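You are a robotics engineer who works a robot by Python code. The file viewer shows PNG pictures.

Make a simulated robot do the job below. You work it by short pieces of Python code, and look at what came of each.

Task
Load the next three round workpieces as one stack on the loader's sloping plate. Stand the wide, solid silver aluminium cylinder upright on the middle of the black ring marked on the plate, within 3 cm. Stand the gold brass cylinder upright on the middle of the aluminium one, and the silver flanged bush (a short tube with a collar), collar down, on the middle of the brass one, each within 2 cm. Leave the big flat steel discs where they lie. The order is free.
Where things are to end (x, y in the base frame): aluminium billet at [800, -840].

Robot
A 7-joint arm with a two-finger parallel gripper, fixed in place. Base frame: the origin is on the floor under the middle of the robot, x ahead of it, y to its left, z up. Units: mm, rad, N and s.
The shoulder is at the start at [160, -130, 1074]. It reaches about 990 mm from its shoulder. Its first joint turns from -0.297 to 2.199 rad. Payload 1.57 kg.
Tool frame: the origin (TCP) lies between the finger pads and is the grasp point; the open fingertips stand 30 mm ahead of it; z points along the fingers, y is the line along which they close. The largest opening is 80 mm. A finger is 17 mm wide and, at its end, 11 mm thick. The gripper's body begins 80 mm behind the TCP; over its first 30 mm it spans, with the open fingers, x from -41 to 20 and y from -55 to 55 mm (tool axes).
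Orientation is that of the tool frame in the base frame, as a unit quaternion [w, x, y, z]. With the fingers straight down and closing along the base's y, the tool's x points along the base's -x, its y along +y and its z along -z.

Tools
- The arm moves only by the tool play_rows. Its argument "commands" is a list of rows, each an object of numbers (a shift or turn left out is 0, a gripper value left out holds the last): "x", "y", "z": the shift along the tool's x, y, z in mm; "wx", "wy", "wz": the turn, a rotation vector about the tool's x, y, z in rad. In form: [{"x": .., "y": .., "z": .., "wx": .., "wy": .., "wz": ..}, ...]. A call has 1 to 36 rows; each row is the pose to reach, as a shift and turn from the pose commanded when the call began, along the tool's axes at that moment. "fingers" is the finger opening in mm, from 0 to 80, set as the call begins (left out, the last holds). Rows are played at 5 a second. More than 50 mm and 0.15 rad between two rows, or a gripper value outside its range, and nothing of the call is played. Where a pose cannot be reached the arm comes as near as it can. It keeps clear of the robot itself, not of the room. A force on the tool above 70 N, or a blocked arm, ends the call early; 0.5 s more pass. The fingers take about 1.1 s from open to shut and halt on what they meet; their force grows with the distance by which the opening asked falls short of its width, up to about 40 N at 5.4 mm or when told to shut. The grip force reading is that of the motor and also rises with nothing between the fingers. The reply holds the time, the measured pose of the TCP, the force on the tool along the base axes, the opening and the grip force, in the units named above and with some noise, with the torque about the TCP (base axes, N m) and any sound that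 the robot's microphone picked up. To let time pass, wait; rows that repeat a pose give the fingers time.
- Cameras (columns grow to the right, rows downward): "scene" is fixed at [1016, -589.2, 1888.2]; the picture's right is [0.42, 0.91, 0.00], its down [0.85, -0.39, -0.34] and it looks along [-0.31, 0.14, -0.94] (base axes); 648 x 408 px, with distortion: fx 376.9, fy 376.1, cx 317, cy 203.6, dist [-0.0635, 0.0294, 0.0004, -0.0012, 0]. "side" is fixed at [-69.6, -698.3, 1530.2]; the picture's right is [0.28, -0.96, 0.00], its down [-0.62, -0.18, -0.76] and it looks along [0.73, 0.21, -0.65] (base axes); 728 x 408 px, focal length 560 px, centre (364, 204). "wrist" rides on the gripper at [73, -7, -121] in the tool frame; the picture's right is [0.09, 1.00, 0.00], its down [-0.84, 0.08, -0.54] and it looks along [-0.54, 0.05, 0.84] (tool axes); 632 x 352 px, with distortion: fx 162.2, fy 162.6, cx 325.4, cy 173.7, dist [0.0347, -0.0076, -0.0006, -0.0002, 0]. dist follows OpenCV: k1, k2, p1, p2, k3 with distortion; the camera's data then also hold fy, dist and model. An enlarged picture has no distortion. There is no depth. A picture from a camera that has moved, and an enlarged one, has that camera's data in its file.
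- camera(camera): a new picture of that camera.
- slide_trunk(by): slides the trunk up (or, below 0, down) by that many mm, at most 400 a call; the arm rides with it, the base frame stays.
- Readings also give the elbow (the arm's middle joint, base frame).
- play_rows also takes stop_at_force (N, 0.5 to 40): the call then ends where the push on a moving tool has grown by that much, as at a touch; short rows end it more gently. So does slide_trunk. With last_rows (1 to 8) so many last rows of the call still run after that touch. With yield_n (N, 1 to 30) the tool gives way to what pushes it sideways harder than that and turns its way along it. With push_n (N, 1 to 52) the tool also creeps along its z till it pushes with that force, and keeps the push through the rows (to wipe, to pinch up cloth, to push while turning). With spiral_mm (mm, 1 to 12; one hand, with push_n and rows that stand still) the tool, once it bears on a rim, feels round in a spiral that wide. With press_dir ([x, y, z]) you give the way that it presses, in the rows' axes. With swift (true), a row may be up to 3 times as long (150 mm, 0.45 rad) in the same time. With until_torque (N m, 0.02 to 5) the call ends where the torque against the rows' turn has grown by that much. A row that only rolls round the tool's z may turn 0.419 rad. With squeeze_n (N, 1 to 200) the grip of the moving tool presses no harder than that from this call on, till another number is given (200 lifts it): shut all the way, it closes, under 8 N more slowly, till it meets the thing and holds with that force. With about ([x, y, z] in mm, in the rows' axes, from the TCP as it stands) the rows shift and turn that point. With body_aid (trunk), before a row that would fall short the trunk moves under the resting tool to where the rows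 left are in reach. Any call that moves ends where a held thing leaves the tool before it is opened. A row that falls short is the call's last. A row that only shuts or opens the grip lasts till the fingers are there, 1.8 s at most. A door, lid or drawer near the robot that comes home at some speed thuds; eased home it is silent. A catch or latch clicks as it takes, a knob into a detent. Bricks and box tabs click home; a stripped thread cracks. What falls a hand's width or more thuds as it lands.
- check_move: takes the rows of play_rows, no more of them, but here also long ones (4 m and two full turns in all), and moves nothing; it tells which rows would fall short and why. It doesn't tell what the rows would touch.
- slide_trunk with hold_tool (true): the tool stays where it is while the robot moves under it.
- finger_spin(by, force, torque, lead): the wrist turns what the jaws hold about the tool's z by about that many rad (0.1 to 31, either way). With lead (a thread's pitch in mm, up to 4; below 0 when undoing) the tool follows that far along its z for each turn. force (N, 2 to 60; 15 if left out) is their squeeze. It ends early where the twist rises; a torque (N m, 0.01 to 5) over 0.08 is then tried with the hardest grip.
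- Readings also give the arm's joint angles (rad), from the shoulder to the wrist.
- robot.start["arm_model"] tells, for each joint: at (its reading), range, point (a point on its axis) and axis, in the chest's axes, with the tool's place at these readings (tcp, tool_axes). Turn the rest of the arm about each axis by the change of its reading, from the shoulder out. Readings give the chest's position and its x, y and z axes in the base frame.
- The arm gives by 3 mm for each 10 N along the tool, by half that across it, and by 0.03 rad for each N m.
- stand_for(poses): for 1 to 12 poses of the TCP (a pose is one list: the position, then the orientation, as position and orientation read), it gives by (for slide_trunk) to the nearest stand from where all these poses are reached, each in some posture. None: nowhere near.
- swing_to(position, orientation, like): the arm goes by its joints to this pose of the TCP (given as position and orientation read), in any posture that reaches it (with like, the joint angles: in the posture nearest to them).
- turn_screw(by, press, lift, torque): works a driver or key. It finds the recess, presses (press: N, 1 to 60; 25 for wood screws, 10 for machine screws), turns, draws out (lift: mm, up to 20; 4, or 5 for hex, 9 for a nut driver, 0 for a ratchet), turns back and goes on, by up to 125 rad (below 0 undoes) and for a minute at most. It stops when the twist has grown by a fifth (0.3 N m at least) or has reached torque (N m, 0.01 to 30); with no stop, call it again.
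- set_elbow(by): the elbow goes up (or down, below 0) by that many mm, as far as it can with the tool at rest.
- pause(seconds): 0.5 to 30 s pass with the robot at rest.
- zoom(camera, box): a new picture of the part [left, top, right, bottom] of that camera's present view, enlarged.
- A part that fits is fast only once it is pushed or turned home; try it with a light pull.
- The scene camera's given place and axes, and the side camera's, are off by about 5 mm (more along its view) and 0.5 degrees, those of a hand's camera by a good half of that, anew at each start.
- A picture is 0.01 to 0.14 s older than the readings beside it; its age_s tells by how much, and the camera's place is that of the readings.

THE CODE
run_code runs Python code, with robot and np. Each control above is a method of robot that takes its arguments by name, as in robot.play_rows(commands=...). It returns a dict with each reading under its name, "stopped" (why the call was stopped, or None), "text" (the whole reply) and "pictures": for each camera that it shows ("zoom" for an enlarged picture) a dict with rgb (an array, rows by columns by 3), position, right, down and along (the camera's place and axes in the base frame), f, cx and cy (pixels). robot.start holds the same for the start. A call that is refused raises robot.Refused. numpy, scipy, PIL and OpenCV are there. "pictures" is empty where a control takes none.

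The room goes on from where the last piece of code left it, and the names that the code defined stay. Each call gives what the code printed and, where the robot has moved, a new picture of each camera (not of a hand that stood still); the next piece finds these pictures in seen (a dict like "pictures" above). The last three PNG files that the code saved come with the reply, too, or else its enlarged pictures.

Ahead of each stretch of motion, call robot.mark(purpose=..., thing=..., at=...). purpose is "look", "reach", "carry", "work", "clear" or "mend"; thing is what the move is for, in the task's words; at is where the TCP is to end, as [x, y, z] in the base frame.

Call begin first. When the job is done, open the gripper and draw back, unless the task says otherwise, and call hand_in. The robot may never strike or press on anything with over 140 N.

Request:
begin()

```text
The code runs in /workdir/runs/start0.
t: 0.0
position: [709.8, -35.6, 1097.0]
orientation: [0.0, 0.0, 1.0, 0.001]
force: [0.4, -0.6, 0.0]
ft_torque: [0.0, -0.01, 0.01]
grip_width: 80.0
grasp_force: 0.1
joint angles: [-0.204, 0.45, -0.047, 1.499, 0.021, 1.194, 0.154]
elbow: [367.7, -92.2, 1422.4]
trunk travel left (down, up): [-649.0, 141.0]
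chest position: [159.7, 1.0, 1073.0]
chest axes: [[1.0, 0.0, -0.0006], [0.0, 1.0, -0.0003], [0.0006, 0.0003, 1.0]]
at 0 s; pictures: scene, wrist, side
```

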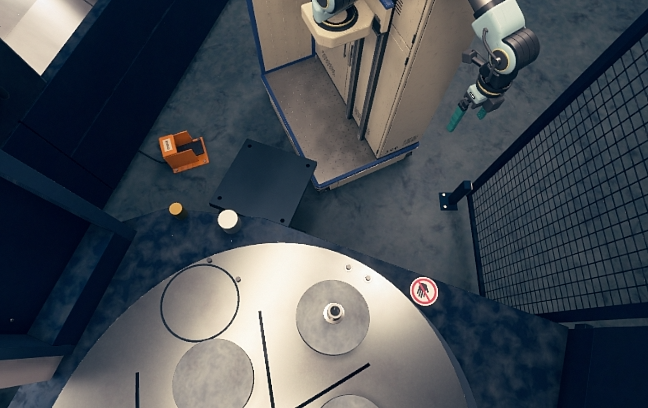

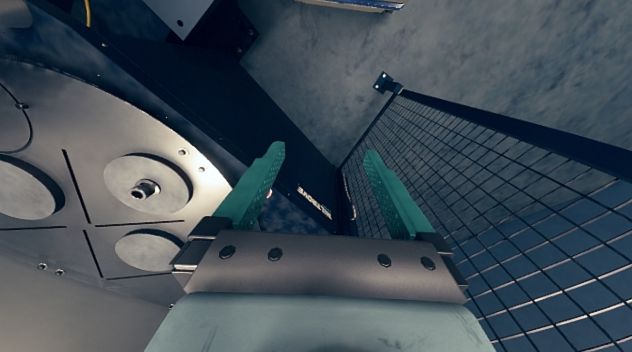

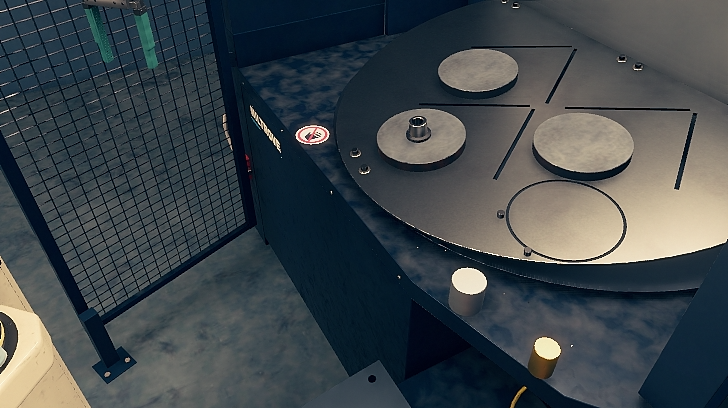

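```python
import json
s=robot.start
for k,v in s.items():
    if k!='pictures': print(k,v)
for k,p in s['pictures'].items():
    print(k,{a:b for a,b in p.items() if a!='rgb'})
from PIL import Image
Z={}
def zoom(cam,box,name):
    r=robot.zoom(camera=cam,box=box)
    p=r['pictures']['zoom']
    Z[name]=p
    Image.fromarray(p['rgb']).save(name+'.png')
    print(name,p['rgb'].shape,{a:b for a,b in p.items() if a!='rgb'})
    return p
zoom('scene',[155,185,263,253],'sc_cyl')
zoom('side',[430,255,590,395],'sd_cyl')
zoom('side',[370,95,490,175],'sd_bush')
```

```text
stopped None
text t: 0.0
position: [709.8, -35.6, 1097.0]
orientation: [0.0, 0.0, 1.0, 0.001]
force: [0.4, -0.6, 0.0]
ft_torque: [0.0, -0.01, 0.01]
grip_width: 80.0
grasp_force: 0.1
joint angles: [-0.204, 0.45, -0.047, 1.499, 0.021, 1.194, 0.154]
elbow: [367.7, -92.2, 1422.4]
trunk travel left (down, up): [-649.0, 141.0]
chest position: [159.7, 1.0, 1073.0]
chest axes: [[1.0, 0.0, -0.0006], [0.0, 1.0, -0.0003], [0.0006, 0.0003, 1.0]]
t 0.0
position [709.8, -35.6, 1097.0]
orientation [0.0, 0.0, 1.0, 0.001]
force [0.4, -0.6, 0.0]
ft_torque [0.0, -0.01, 0.01]
grip_width 80.0
grasp_force 0.1
joint angles [-0.204, 0.45, -0.047, 1.499, 0.021, 1.194, 0.154]
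elbow [367.7, -92.2, 1422.4]
trunk travel left (down, up) [-649.0, 141.0]
chest position [159.7, 1.0, 1073.0]
chest axes [[1.0, 0.0, -0.0006], [0.0, 1.0, -0.0003], [0.0006, 0.0003, 1.0]]
arm_model {'at': [-0.20368, 0.45012, -0.0473, 1.49871, 0.02182, 1.19328, 0.15341], 'range': [[-0.2618, 2.16421], [-0.31416, 2.70526], [-2.56563, 2.56563], [0.03491, 2.56563], [-2.86234, 2.86234], [-2.00713, 2.00713], [-3.00197, 3.00197]], 'point': [[-0.5, -130.3, -99.6], [-0.6, -130.3, 0.4], [50.8, -119.7, 109.3], [205.6, -89.7, 346.3], [324.7, -70.4, 340.5], [547.9, -36.0, 251.1], [547.9, -36.0, 181.1]], 'axis': [[0.0006, 0.0003, -1.0], [-0.2024, 0.9793, 0.0002], [0.4255, 0.0878, 0.9007], [-0.1605, 0.9868, -0.0204], [0.919, 0.1418, -0.368], [-0.1526, 0.9883, -0.0001], [0.0007, 0.0, -1.0]], 'slides': [False, False, False, False, False, False, False], 'tcp': [548.0, -36.0, 26.1], 'tool_axes': [[-1.0, 0.0002, -0.0007], [0.0002, 1.0, 0.0], [0.0007, 0.0, -1.0]]}
scene {'position': array([1016. , -589.2, 1888.2]), 'right': array([0.4187, 0.9081, 0.    ]), 'down': array([ 0.8546, -0.394 , -0.3382]), 'along': array([-0.3071,  0.1416, -0.9411]), 'f': 376.9, 'cx': 317.0, 'cy': 203.6, 'fy': 376.1, 'dist': array([-0.0635,  0.0294,  0.0004, -0.0012,  0.    ]), 'model': 'radial', 'age_s': 0.073}
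wrist {'position': array([ 635.5,  -41.8, 1219.5]), 'right': array([-0.0914,  0.9958,  0.0011]), 'down': array([0.836 , 0.076 , 0.5434]), 'along': array([ 0.541 ,  0.0506, -0.8394]), 'f': 162.2, 'cx': 325.4, 'cy': 173.7, 'fy': 162.6, 'dist': array([ 0.0347, -0.0076, -0.0006, -0.0002,  0.    ]), 'model': 'radial', 'age_s': 0.053}
side {'position': array([ -69.6, -698.3, 1530.2]), 'right': array([ 0.2778, -0.9606,  0.    ]), 'down': array([-0.6249, -0.1807, -0.7595]), 'along': array([ 0.7296,  0.211 , -0.6505]), 'f': 560.5, 'cx': 364.0, 'cy': 204.0, 'age_s': 0.071}
sc_cyl (411, 648, 3) {'position': array([1016. , -589.2, 1888.2]), 'right': array([0.4187, 0.9081, 0.    ]), 'down': array([ 0.8546, -0.394 , -0.3382]), 'along': array([-0.3071,  0.1416, -0.9411]), 'f': 2228.1, 'cx': 967.6, 'cy': 113.1, 'age_s': 0.073}
sd_cyl (408, 728, 3) {'position': array([ -69.6, -698.3, 1530.2]), 'right': array([ 0.2778, -0.9606,  0.    ]), 'down': array([-0.6249, -0.1807, -0.7595]), 'along': array([ 0.7296,  0.211 , -0.6505]), 'f': 1633.4, 'cx': -61.5, 'cy': -148.6, 'age_s': 0.071}
sd_bush (408, 728, 3) {'position': array([ -69.6, -698.3, 1530.2]), 'right': array([ 0.2778, -0.9606,  0.    ]), 'down': array([-0.6249, -0.1807, -0.7595]), 'along': array([ 0.7296,  0.211 , -0.6505]), 'f': 2858.5, 'cx': 27.4, 'cy': 555.9, 'age_s': 0.071}
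at 0 s; pictures: sc_cyl.png, sd_cyl.png, sd_bush.png
```

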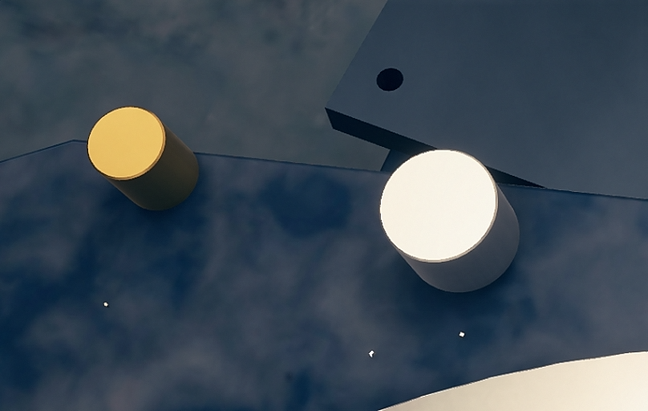

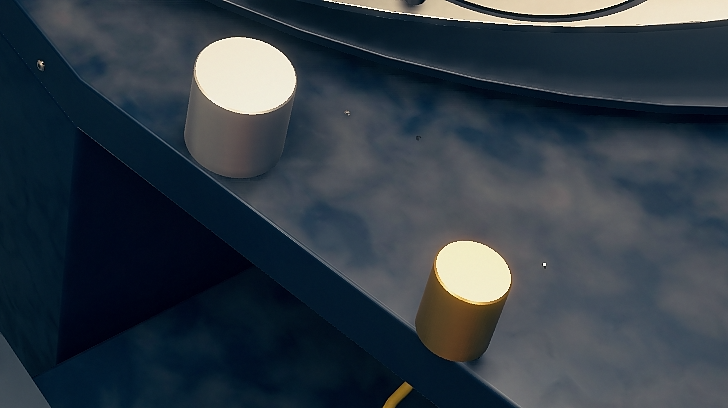

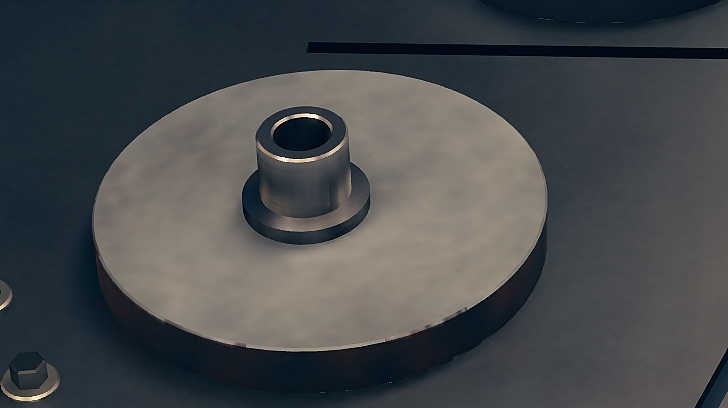

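```python
zoom('scene',[280,270,390,360],'sc_bush')
zoom('scene',[140,245,270,350],'sc_ring')
zoom('side',[485,165,645,275],'sd_ring')
```

```text
sc_bush (411, 648, 3) {'position': array([1016. , -589.2, 1888.2]), 'right': array([0.4187, 0.9081, 0.    ]), 'down': array([ 0.8546, -0.394 , -0.3382]), 'along': array([-0.3071,  0.1416, -0.9411]), 'f': 1681.3, 'cx': 241.9, 'cy': -297.4, 'age_s': 0.073}
sc_ring (411, 648, 3) {'position': array([1016. , -589.2, 1888.2]), 'right': array([0.4187, 0.9081, 0.    ]), 'down': array([ 0.8546, -0.394 , -0.3382]), 'along': array([-0.3071,  0.1416, -0.9411]), 'f': 1434.3, 'cx': 756.3, 'cy': -158.1, 'age_s': 0.073}
sd_ring (408, 728, 3) {'position': array([ -69.6, -698.3, 1530.2]), 'right': array([ 0.2778, -0.9606,  0.    ]), 'down': array([-0.6249, -0.1807, -0.7595]), 'along': array([ 0.7296,  0.211 , -0.6505]), 'f': 2078.9, 'cx': -381.5, 'cy': 144.7, 'age_s': 0.071}
at 0 s; pictures: sc_bush.png, sc_ring.png, sd_ring.png
```

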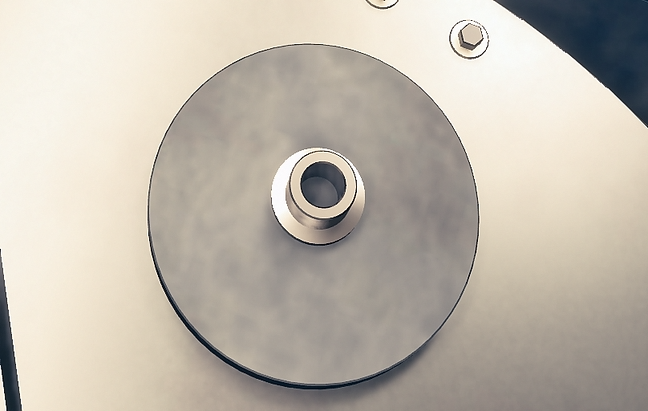

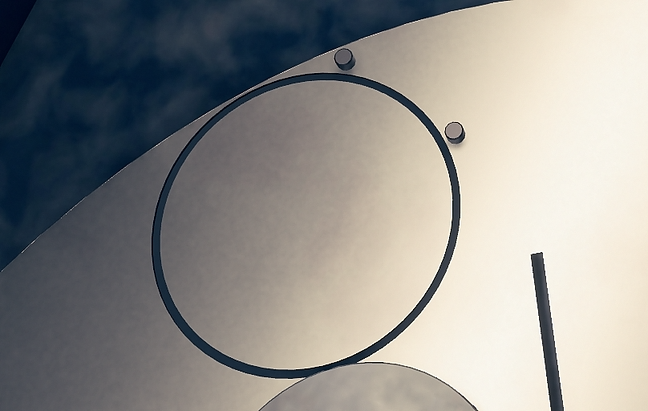

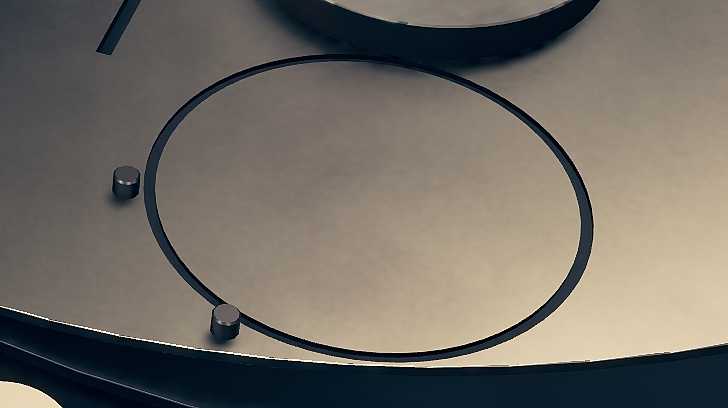

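```python
import cv2
from scipy.optimize import least_squares
from scipy.spatial.transform import Rotation as Rot
from scipy import ndimage as ndi
def Kof(p): return np.array([[p['f'],0,p['cx']],[0,p.get('fy',p['f']),p['cy']],[0,0,1.]])
def Rof(p): return np.array([p['right'],p['down'],p['along']],float)
def ray(p,uv):
    uv=np.atleast_2d(np.array(uv,float))
    d=p.get('dist',None)
    if d is not None:
        n=cv2.undistortPointsIter(uv.reshape(-1,1,2),Kof(p),np.array(d,float),None,None,(cv2.TERM_CRITERIA_COUNT+cv2.TERM_CRITERIA_EPS,50,1e-9)).reshape(-1,2)
    else:
        n=(uv-[p['cx'],p['cy']])/[p['f'],p.get('fy',p['f'])]
    v=np.c_[n,np.ones(len(n))]@Rof(p)
    return v/np.linalg.norm(v,axis=1)[:,None]
def proj(p,X):
    X=np.atleast_2d(np.array(X,float))
    c=(X-p['position'])@Rof(p).T
    d=p.get('dist',None)
    uv,_=cv2.projectPoints(c.reshape(-1,1,3),np.zeros(3),np.zeros(3),Kof(p),np.zeros(5) if d is None else np.array(d,float))
    return uv.reshape(-1,2)
def tri(obs):
    A=np.zeros((3,3));b=np.zeros(3)
    for p,uv in obs:
        d=ray(p,uv)[0];M=np.eye(3)-np.outer(d,d);A+=M;b+=M@p['position']
    X=np.linalg.solve(A,b)
    e=[np.linalg.norm(np.cross(X-p['position'],ray(p,uv)[0])) for p,uv in obs]
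    return X.round(1),np.round(e,1)
np.set_printoptions(suppress=True,precision=4)
print('alu top',tri([(Z['sc_cyl'],(438.5,205.5)),(Z['sd_cyl'],(245.5,75.5))]))
print('brass top',tri([(Z['sc_cyl'],(126,142.5)),(Z['sd_cyl'],(473,271.5))]))
print('bush top',tri([(Z['sc_bush'],(323.5,184.5)),(Z['sd_bush'],(301.5,132.5))]))
print('pin1 top',tri([(Z['sc_ring'],(343.5,57.5)),(Z['sd_ring'],(226,314))]))
print('pin2 top',tri([(Z['sc_ring'],(454.5,131)),(Z['sd_ring'],(126,174))]))
print('slot end',tri([(Z['sc_ring'],(537,253)),(Z['sd_ring'],(103.5,53))]))
print('bolt',tri([(Z['sc_bush'],(471,35)),(Z['sd_bush'],(27,362))]))
S=robot.start['pictures']
for n in ['scene','side','wrist']:
    Image.fromarray(S[n]['rgb']).resize((S[n]['rgb'].shape[1]*2,S[n]['rgb'].shape[0]*2),Image.LANCZOS).save(n+'_big.png')
```

```text
alu top (array([ 596.4, -692.2,  808. ]), array([0.7, 0.7]))
brass top (array([ 495.9, -826.3,  805.1]), array([0.4, 0.4]))
bush top (array([ 975. , -518.4,  868.1]), array([0.7, 0.7]))
pin1 top (array([ 692.6, -782.8,  815.7]), array([0.1, 0.1]))
pin2 top (array([ 779.6, -726.1,  818.1]), array([0.2, 0.2]))
slot end (array([ 885.4, -703.8,  813.3]), array([0.5, 0.5]))
bolt (array([ 927.3, -394.4,  758. ]), array([15.2, 15.2]))
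at 0 s; pictures: scene_big.png, side_big.png, wrist_big.png
```

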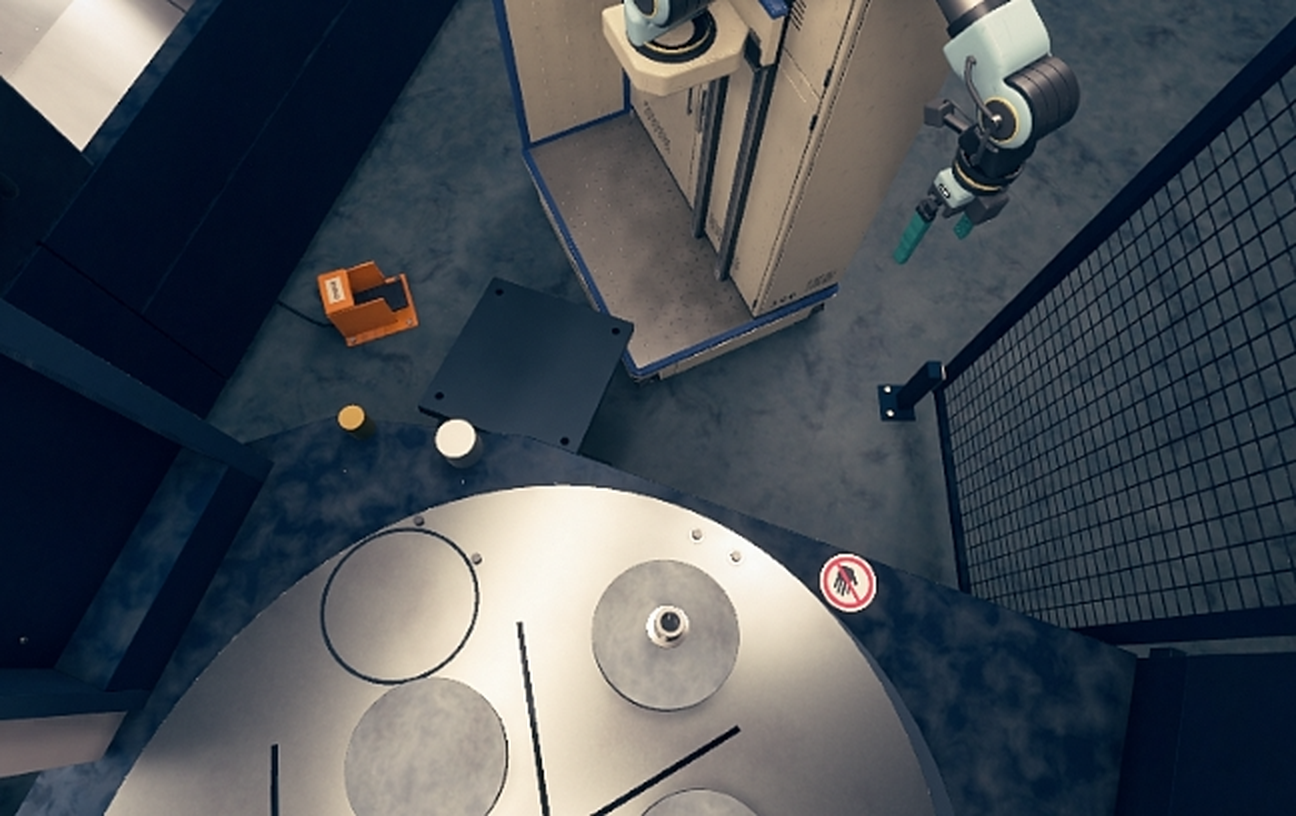

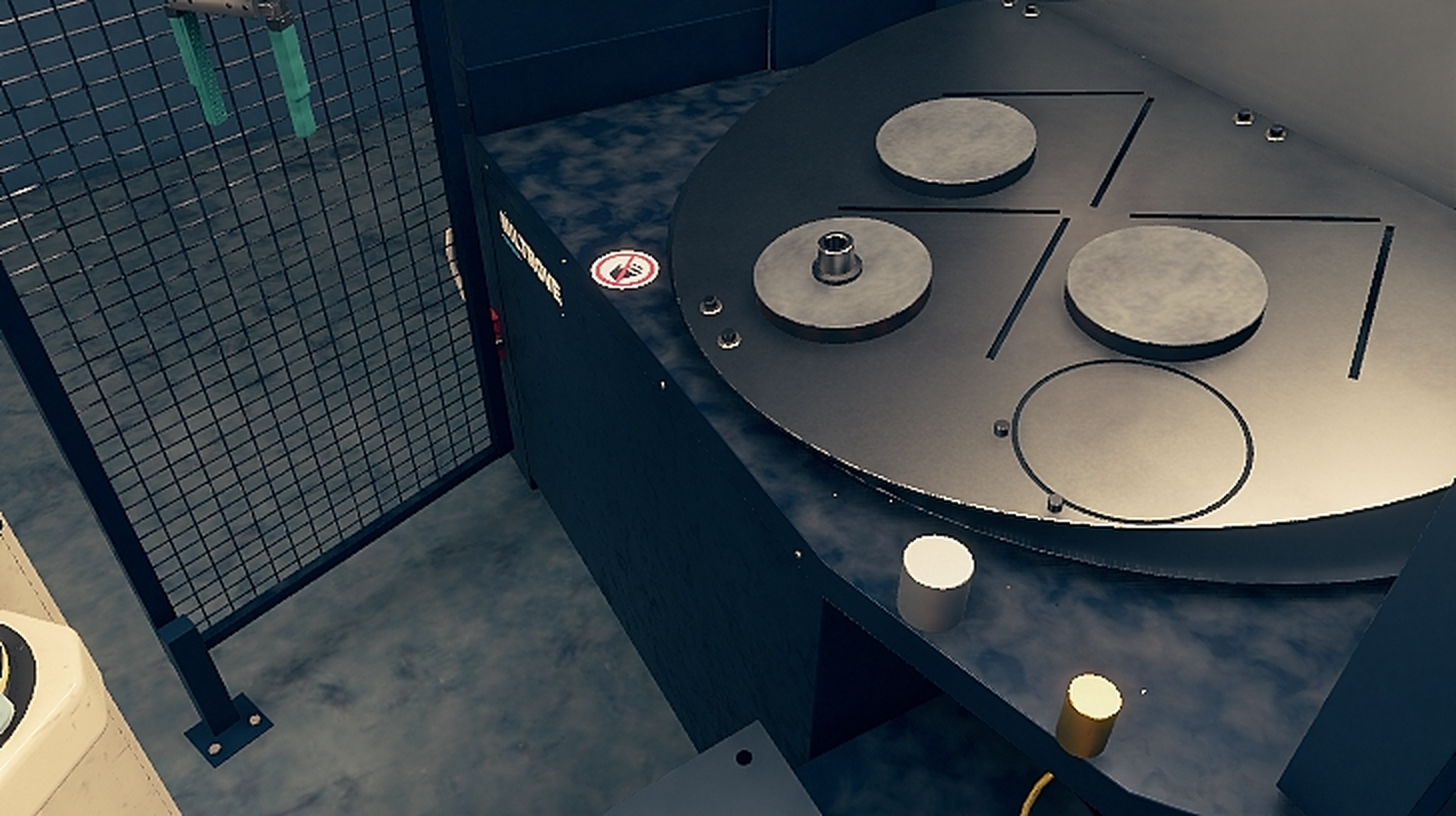

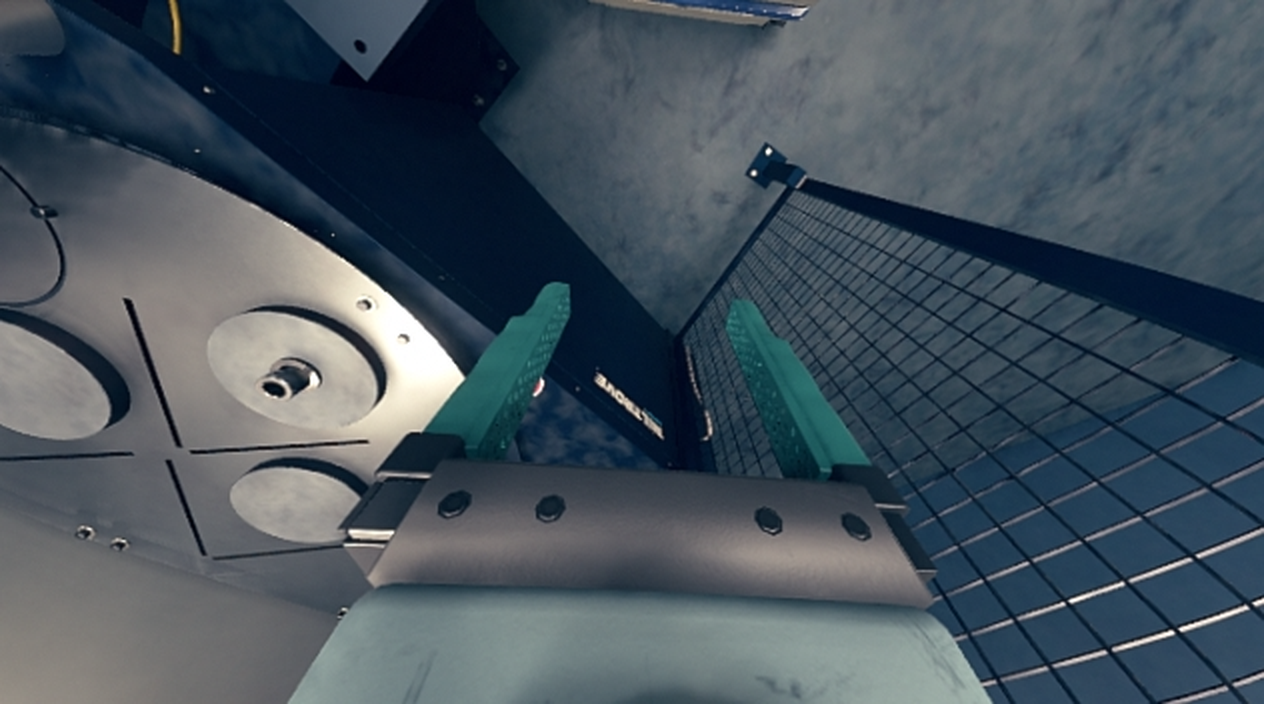

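```python
def basis(n):
    n=n/np.linalg.norm(n);a=np.cross([0,1,0],n);a/=np.linalg.norm(a);return a,np.cross(n,a),n
def circ(c,n,r,N=120):
    a,b,n=basis(np.array(n,float));t=np.linspace(0,2*np.pi,N,endpoint=False)
    return np.array(c)+r*(np.outer(np.cos(t),a)+np.outer(np.sin(t),b))
def gray(p): return p['rgb'].astype(float).mean(2)
def edge_refine(p,pts,w=5,sign=0,mode='edge'):
    g=ndi.gaussian_filter(gray(p),0.7)
    c=pts.mean(0);t=np.roll(pts,-1,0)-np.roll(pts,1,0);nn=np.c_[t[:,1],-t[:,0]];nn/=np.linalg.norm(nn,axis=1)[:,None]
    nn*=np.sign(((pts-c)*nn).sum(1))[:,None]
    s=np.arange(-w,w+.01,.25);out=[]
    for q,n in zip(pts,nn):
        P=q+s[:,None]*n
        if P.min()<0 or P[:,0].max()>g.shape[1]-1 or P[:,1].max()>g.shape[0]-1: continue
        v=ndi.map_coordinates(g,[P[:,1],P[:,0]],order=1)
        if mode=='edge':
            d=np.gradient(v); d=np.abs(d) if sign==0 else d*sign
            d=ndi.gaussian_filter1d(d,2)
            i=d.argmax()
            if d[i]>1: out.append(P[i])
        else:
            th=(min(v[0],v[-1])+v.min())/2;m=v<th
            if min(v[0],v[-1])-v.min()>15: out.append(P[m].mean(0))
    return np.array(out)
def ell(pts,N=120):
    (cx,cy),(a,b),an=cv2.fitEllipse(np.array(pts,np.float32));t=np.linspace(0,2*np.pi,N,endpoint=False);an=np.radians(an)
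    return np.c_[cx+a/2*np.cos(t)*np.cos(an)-b/2*np.sin(t)*np.sin(an),cy+a/2*np.cos(t)*np.sin(an)+b/2*np.sin(t)*np.cos(an)]
def onplane(p,uv,c,n):
    d=ray(p,uv);t=((np.array(c)-p['position'])@n)/(d@n);return p['position']+d*t[:,None]
def fitcirc(obs,c0,r0,n=None):
    def f(x):
        nn=np.array([x[4],x[5],1]) if n is None else np.array(n,float);nn=nn/np.linalg.norm(nn)
        return np.concatenate([np.linalg.norm(onplane(p,uv,x[:3],nn)-x[:3],axis=1)-x[3] for p,uv in obs])
    r=least_squares(f,np.r_[c0,r0,0,0] if n is None else np.r_[c0,r0],loss='soft_l1',f_scale=0.4)
    return r.x,np.median(np.abs(r.fun))
e1=edge_refine(Z['sc_ring'],ell([(325,76),(456,200),(290,374),(156,250),(200,132),(420,305),(190,335),(420,115)]),10,mode='line')
e2=edge_refine(Z['sd_ring'],ell([(340,57),(586,225),(405,357),(150,190),(220,84),(520,112),(530,321),(200,285)]),11,mode='line')
ringE=[(Z['sc_ring'],e1),(Z['sd_ring'],e2)]
print('ring',len(e1),len(e2),fitcirc(ringE,[800,-840,815],105))
d1=edge_refine(Z['sc_bush'],ell([(308,44),(479,215),(315,384),(149,212),(195,95),(432,98),(432,335),(197,335)]),4)
d2=edge_refine(Z['sd_bush'],ell([(335,70),(547,195),(300,351),(93,220),(180,106),(480,108),(480,296),(150,313)]),4)
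discE=[(Z['sc_bush'],d1),(Z['sd_bush'],d2)]
print('disc',len(d1),len(d2),fitcirc(discE,[980,-520,830],100))
E={}
for nm,c,r,a,b in [('alu',[596.4,-692.2,808],30,'sc_cyl','sd_cyl'),('brass',[495.9,-826.3,805.1],20,'sc_cyl','sd_cyl')]:
    o=[(Z[k],edge_refine(Z[k],proj(Z[k],circ(c,[0,0,1],r)),5,-1)) for k in (a,b)]
    E[nm]=o
    print(nm,fitcirc(o,c,r),fitcirc(o,c,r,[0,0,1]))
zoom('scene',[330,335,410,405],'a1')
zoom('scene',[100,345,180,405],'a2')
zoom('side',[620,100,728,200],'a3')
```

```text
ring 110 107 (array([ 793.7885, -844.211 ,  819.745 ,  106.1569,   -0.0892,    0.0991]), np.float64(0.2193242613876265))
disc 120 120 (array([ 982.1474, -526.5904,  829.051 ,  100.3085,   -0.0935,    0.0975]), np.float64(0.3569944509248657))
alu (array([ 596.0998, -691.6593,  809.2855,   29.5361,   -0.0115,    0.0139]), np.float64(0.38237193305631756)) (array([ 596.1924, -691.6389,  809.1881,   29.6319]), np.float64(0.46952595902484084))
brass (array([ 495.8572, -825.8899,  805.2295,   19.4488,   -0.0071,    0.0562]), np.float64(0.23245938075926453)) (array([ 495.9079, -825.9658,  805.1054,   19.5979]), np.float64(0.3631772943735374))
a1 (411, 648, 3) {'position': array([1016. , -589.2, 1888.2]), 'right': array([0.4187, 0.9081, 0.    ]), 'down': array([ 0.8546, -0.394 , -0.3382]), 'along': array([-0.3071,  0.1416, -0.9411]), 'f': 2116.9, 'cx': 20.2, 'cy': -744.9, 'age_s': 0.073}
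a2 (411, 648, 3) {'position': array([1016. , -589.2, 1888.2]), 'right': array([0.4187, 0.9081, 0.    ]), 'down': array([ 0.8546, -0.394 , -0.3382]), 'along': array([-0.3071,  0.1416, -0.9411]), 'f': 2432.0, 'cx': 1490.7, 'cy': -927.4, 'age_s': 0.073}
a3 (408, 728, 3) {'position': array([ -69.6, -698.3, 1530.2]), 'right': array([ 0.2778, -0.9606,  0.    ]), 'down': array([-0.6249, -0.1807, -0.7595]), 'along': array([ 0.7296,  0.211 , -0.6505]), 'f': 2286.8, 'cx': -757.1, 'cy': 424.3, 'age_s': 0.071}
at 0 s; pictures: a1.png, a2.png, a3.png
```

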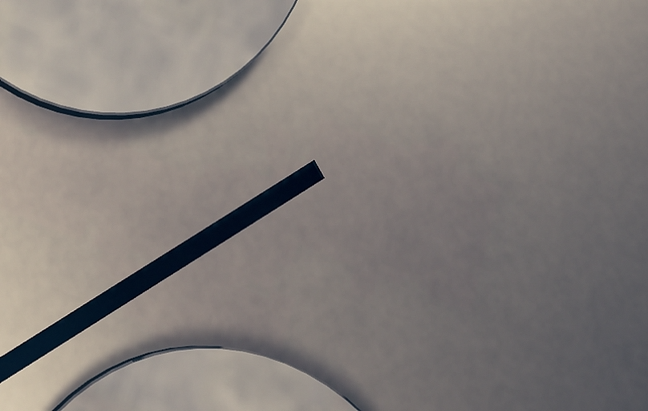

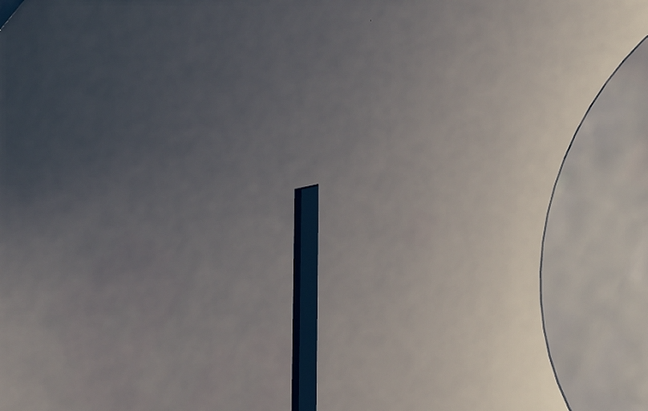

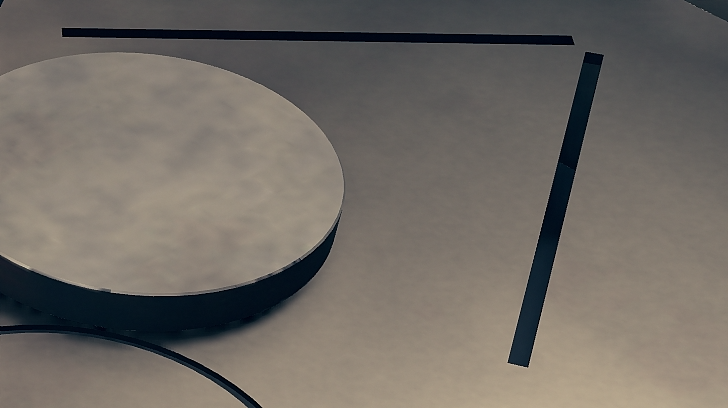

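```python
A=tri([(Z['a1'],(319.5,169)),(Z['sd_bush'],(307.5,47.5))]);B=tri([(Z['a2'],(306.5,186.5)),(Z['a3'],(518,365))]);C=tri([(Z['sc_ring'],(537,253)),(Z['sd_ring'],(103.5,53))])
print(A,B,C)
P=np.array([A[0],B[0],C[0],[793.8,-844.2,819.7]])
co=np.linalg.lstsq(np.c_[P[:,:2],np.ones(4)],P[:,2],rcond=None);print(co[0],np.c_[P[:,:2],np.ones(4)]@co[0]-P[:,2])
def overlay(p,curves,name,sc=2,crop=None):
    im=cv2.resize(p['rgb'],None,fx=sc,fy=sc,interpolation=cv2.INTER_CUBIC)
    im=(255*(im/255.)**0.7).astype(np.uint8)
    for cu in curves:
        uv=(proj(p,cu)+0.5)*sc-0.5
        for q in uv:
            if np.abs(q).max()<1e4: cv2.circle(im,(int(round(q[0])),int(round(q[1]))),1,(255,0,0),-1)
    if crop is not None: im=im[crop[1]*sc:crop[3]*sc,crop[0]*sc:crop[2]*sc]
    Image.fromarray(im).save(name+'.png')
up=np.array([0,0,1.])
cur=[circ([596.2,-691.6,809.2-1],up,30.5,50),circ([596.2,-691.6,809.2-65],up,30.5,50),circ([495.9,-826,805.1-1],up,20.3,40),circ([495.9,-826,805.1-60],up,20.3,40)]
overlay(Z['sc_cyl'],cur,'o1');overlay(Z['sd_cyl'],cur,'o2')
```

```text
(array([1135.6, -491. ,  814.5]), array([0.4, 0.4])) (array([  902.8, -1044.3,   849.5]), array([0.7, 0.7])) (array([ 885.4, -703.8,  813.3]), array([0.5, 0.5]))
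[  0.0897  -0.1012 662.9246] [-0.0703  0.0327  0.2235 -0.1858]
at 0 s; pictures: o1.png, o2.png
```

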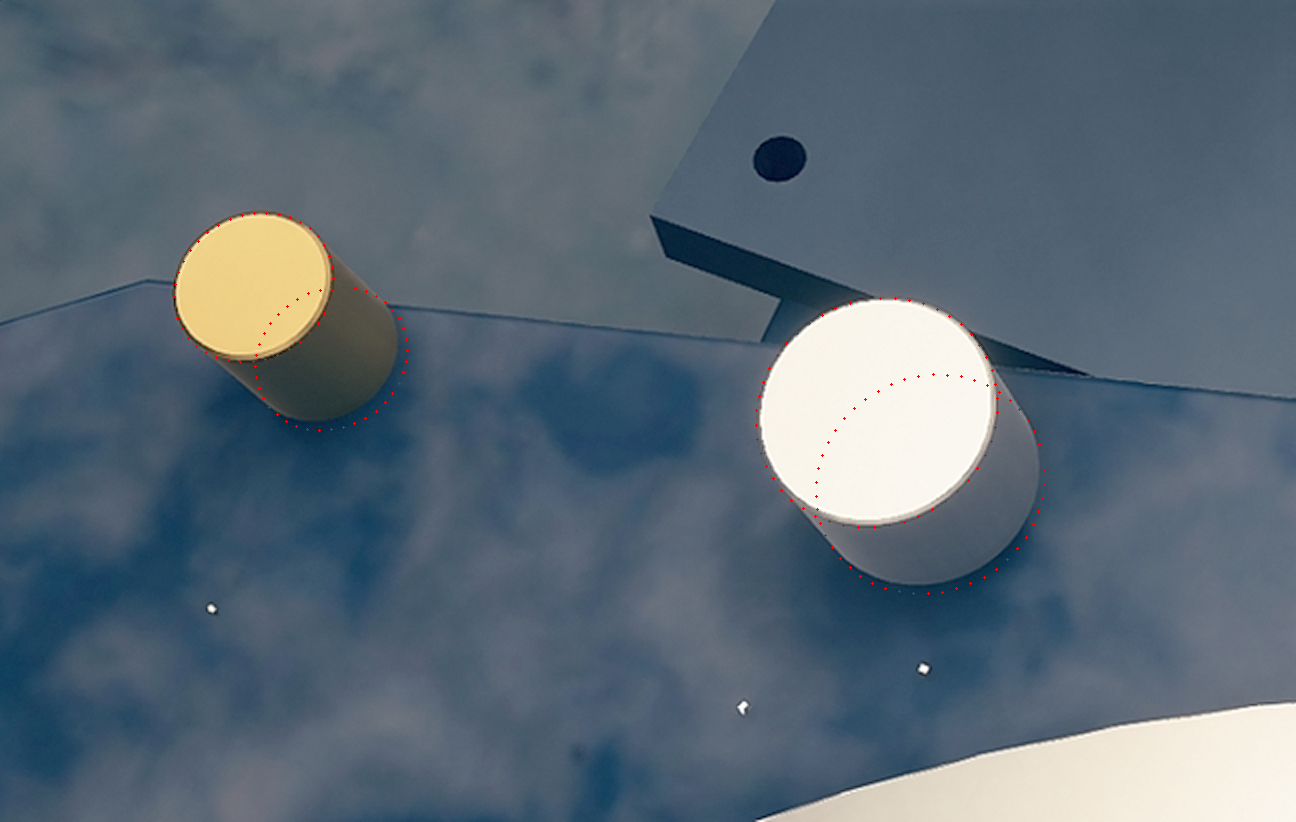

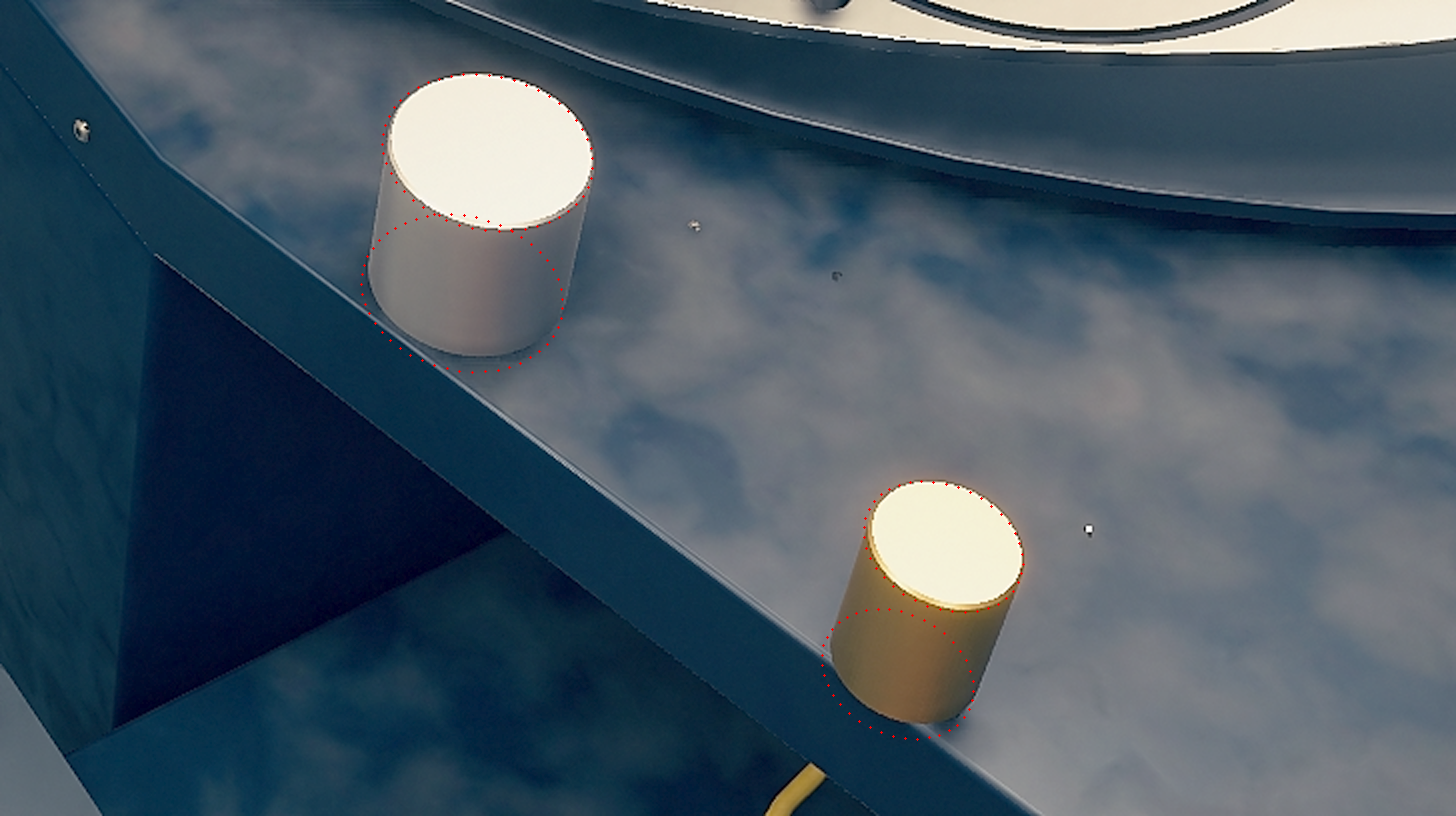

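```python
npl=np.array([-0.0897,0.1012,1]);npl/=np.linalg.norm(npl);print(npl,np.degrees(np.arccos(npl[2])))
cur=[circ([596.2,-691.6,809.2-1],up,30.2,50),circ([596.2,-691.6,809.2-58],up,30.2,50),circ([495.9,-826,805.1-1],up,20.2,40),circ([495.9,-826,805.1-53.5],up,20.2,40)]
overlay(Z['sd_cyl'],cur,'o1')
bt=np.array([975,-518.4,868.1])
cur=[circ(bt-npl*1,npl,20,40),circ(bt,npl,12.5,30),circ(bt-npl*33,npl,28,50),circ(bt-npl*40,npl,28,50)]
overlay(Z['sd_bush'],cur,'o2',5,[220,90,400,260]);overlay(Z['sc_bush'],cur,'o3',6,[250,130,390,260])
print((bt-np.array([982.1,-526.6,829.05]))@npl)
print('chip',tri([(Z['sc_cyl'],(105.5,304)),(Z['sd_cyl'],(544,264.5))]),tri([(Z['sc_cyl'],(461.5,334)),(Z['sd_cyl'],(347.5,113))]),tri([(Z['sc_cyl'],(371,353.5)),(Z['sd_cyl'],(418,138))]))
```

```text
[-0.0889  0.1003  0.991 ] 7.701467985396634
40.15123981537498
chip (array([ 552.7, -874.3,  752.9]), array([0.1, 0.1])) (array([ 642.2, -734.7,  741.1]), array([23.3, 23.3])) (array([ 632.1, -779.8,  742.8]), array([21.5, 21.5]))
at 0 s; pictures: o1.png, o2.png, o3.png
```

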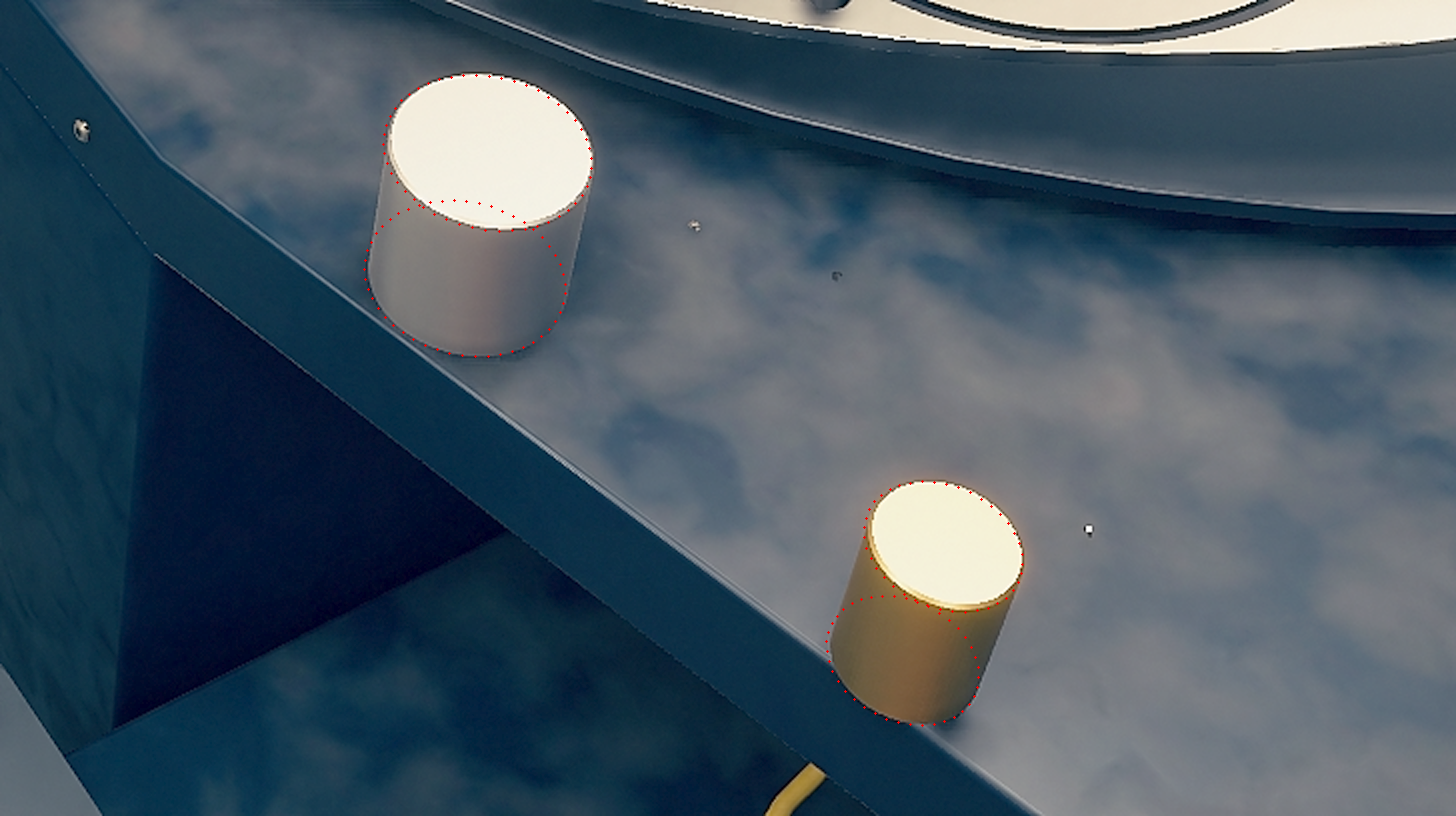

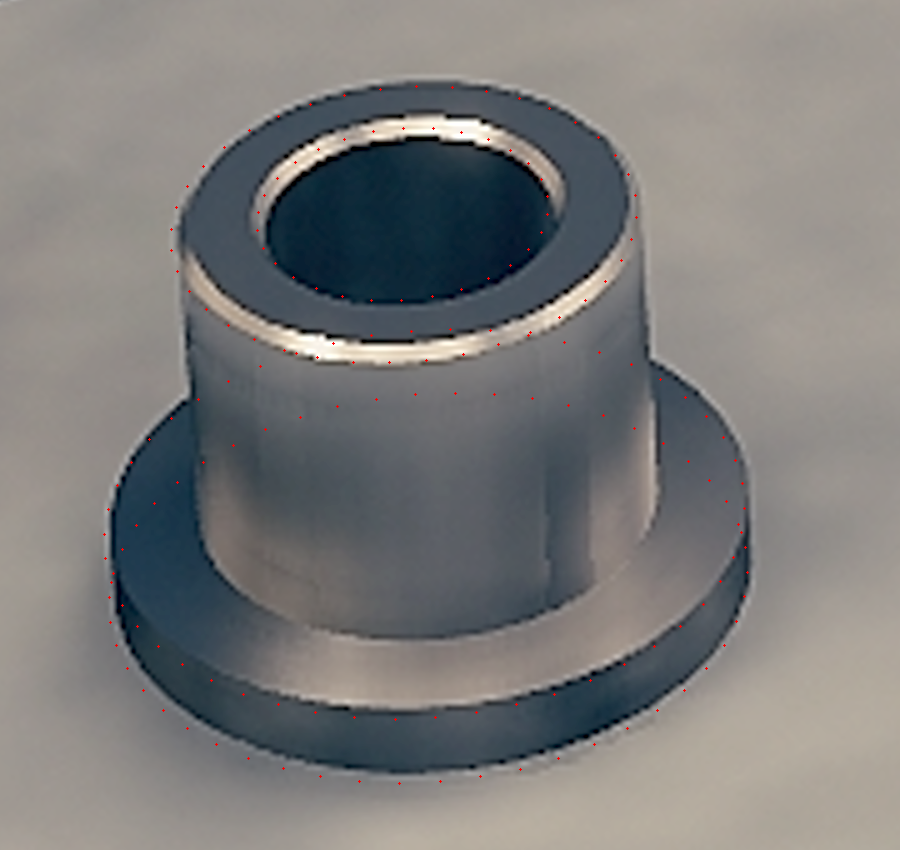

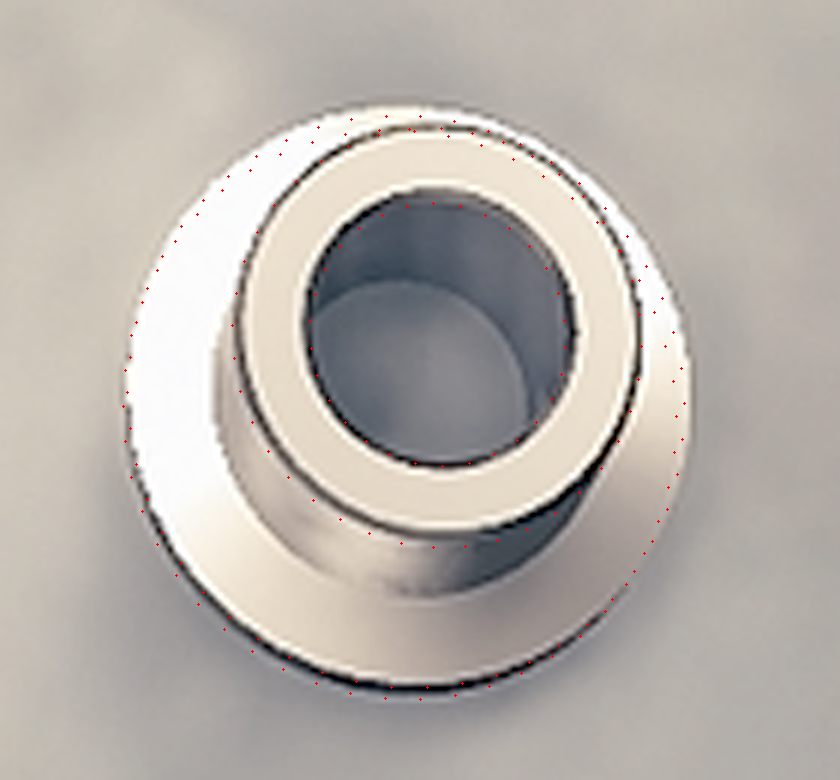

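```python
zoom('scene',[430,20,560,140],'sc_hand')
zoom('side',[60,0,190,80],'sd_hand')
print('post',tri([(S['scene'],(136,231.5)),(S['side'],(639,394))]))
for q in [(282,220),(307,165),(219,197.5),(249,146)]: print('ped',tri([(S['scene'],q),(S['side'],(371.5,378.5))]))
```

```text
sc_hand (411, 648, 3) {'position': array([1016. , -589.2, 1888.2]), 'right': array([0.4187, 0.9081, 0.    ]), 'down': array([ 0.8546, -0.394 , -0.3382]), 'along': array([-0.3071,  0.1416, -0.9411]), 'f': 1228.5, 'cx': -271.6, 'cy': 619.9, 'age_s': 0.073}
sd_hand (408, 728, 3) {'position': array([ -69.6, -698.3, 1530.2]), 'right': array([ 0.2778, -0.9606,  0.    ]), 'down': array([-0.6249, -0.1807, -0.7595]), 'along': array([ 0.7296,  0.211 , -0.6505]), 'f': 2858.5, 'cx': 1582.9, 'cy': 1040.4, 'age_s': 0.071}
post (array([ 491.3, -975.1,  751.9]), array([1.1, 1.1]))
ped (array([ 563.7, -531. ,  487.6]), array([0.5, 0.5]))
ped (array([ 470.5, -466.9,  658.1]), array([90.7, 90.7]))
ped (array([ 451.7, -633.8,  697.9]), array([70.5, 70.5]))
ped (array([ 381.6, -560.7,  786.2]), array([18.5, 18.5]))
at 0 s; pictures: sc_hand.png, sd_hand.png
```

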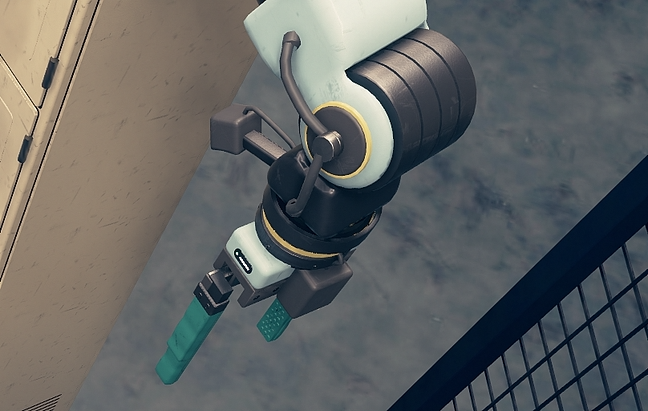

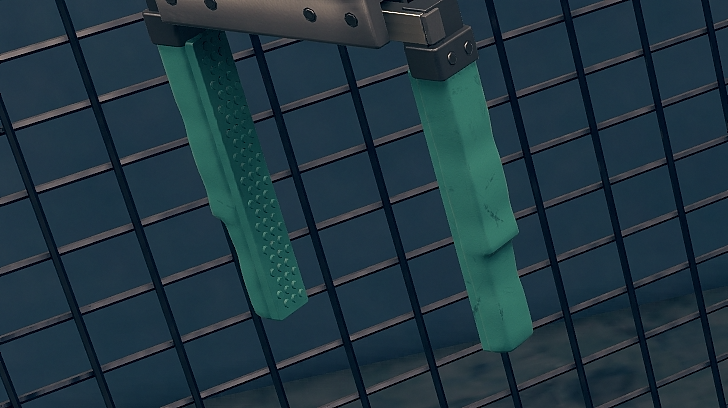

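```python
def RofQ(q): return Rot.from_quat([q[1],q[2],q[3],q[0]]).as_matrix()
def QofR(R):
    q=Rot.from_matrix(R).as_quat();return [float(q[3]),float(q[0]),float(q[1]),float(q[2])]
def seg(a,b,n=12): return np.linspace(np.array(a,float),np.array(b,float),n)
def boxc(x0,x1,y0,y1,z0,z1,n=10):
    o=[]
    for y in (y0,y1):
        for z in (z0,z1): o.append(seg([x0,y,z],[x1,y,z],n))
    for x in (x0,x1):
        for z in (z0,z1): o.append(seg([x,y0,z],[x,y1,z],n))
        for y in (y0,y1): o.append(seg([x,y,z0],[x,y,z1],n))
    return np.vstack(o)
def handpts(r):
    w=r['grip_width']/2;R=RofQ(r['orientation']);p=np.array(r['position'])
    return [boxc(-8.5,8.5,w,w+11,0,30)@R.T+p,boxc(-8.5,8.5,-w-11,-w,0,30)@R.T+p,boxc(-41,20,-55,55,-110,-80)@R.T+p,np.array([[73,-7,-121.]])@R.T+p]
overlay(Z['sc_hand'],handpts(robot.start),'o1',3,[120,80,420,411]);overlay(Z['sd_hand'],handpts(robot.start),'o2');overlay(S['wrist'],handpts(robot.start)[:2],'o3',4,[200,100,460,260])
AM=robot.start['arm_model']
q0=np.array(AM['at']);lim=np.array(AM['range']);PT=np.array(AM['point']);AX=np.array(AM['axis']);AX/=np.linalg.norm(AX,axis=1)[:,None]
def fk(q,cz=1073.0,full=False):
    R=np.eye(3);t=np.zeros(3);pts=[];axs=[]
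    for i in range(7):
        pts.append(R@PT[i]+t);axs.append(R@AX[i])
        Ri=cv2.Rodrigues(AX[i]*(q[i]-q0[i]))[0]
        t=t+R@(PT[i]-Ri@PT[i]);R=R@Ri
    c=np.array([159.7,1.0,cz])
    p=R@np.array(AM['tcp'])+t+c;Rt=R@np.array(AM['tool_axes']).T
    return (p,Rt,np.array(pts)+c,np.array(axs)) if full else (p,Rt)
print(fk(q0))
def toolR(az,pitch,n=up,camtop=True):
    n=np.array(n,float);h=np.array([np.cos(np.radians(az)),np.sin(np.radians(az)),0.]);h[2]=-(h@n)/n[2];h/=np.linalg.norm(h)
    th=np.radians(pitch);z=h*np.cos(th)-n*np.sin(th);x=h*np.sin(th)+n*np.cos(th)
    if not camtop:x=-x
    return np.c_[x,np.cross(z,x),z]
aluB=np.array([596.2,-691.6,751.3]);brB=np.array([495.9,-826,751.3]);ring=np.array([793.8,-844.2,819.7]);buB=bt-40*npl
for top in (True,False):
  for pit in (20,25,30,35):
    poses=[(aluB+36*up,toolR(-50,pit,up,top)),(ring+36*npl,toolR(-48.4,pit,npl,top)),(brB+35*up,toolR(-62,pit,up,top)),(ring+93*npl,toolR(-48.4,pit,npl,top)),(buB+30*npl,toolR(-26,pit,npl,top)),(ring+142*npl,toolR(-48.4,pit,npl,top))]
    r=robot.stand_for(poses=[list(map(float,p))+QofR(R) for p,R in poses]);print(top,pit,r['text'])
```

```text
(array([ 707.7,  -35. , 1099.1]), array([[-1.    ,  0.0002,  0.0007],
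       [ 0.0002,  1.    ,  0.    ],
       [-0.0007,  0.    , -1.    ]]))
True 20 by: None
True 25 by: None
True 30 by: None
True 35 by: None
False 20 by: None
False 25 by: None
False 30 by: None
False 35 by: None
at 0 s; pictures: scene, wrist, side, o1.png, o2.png, o3.png
```

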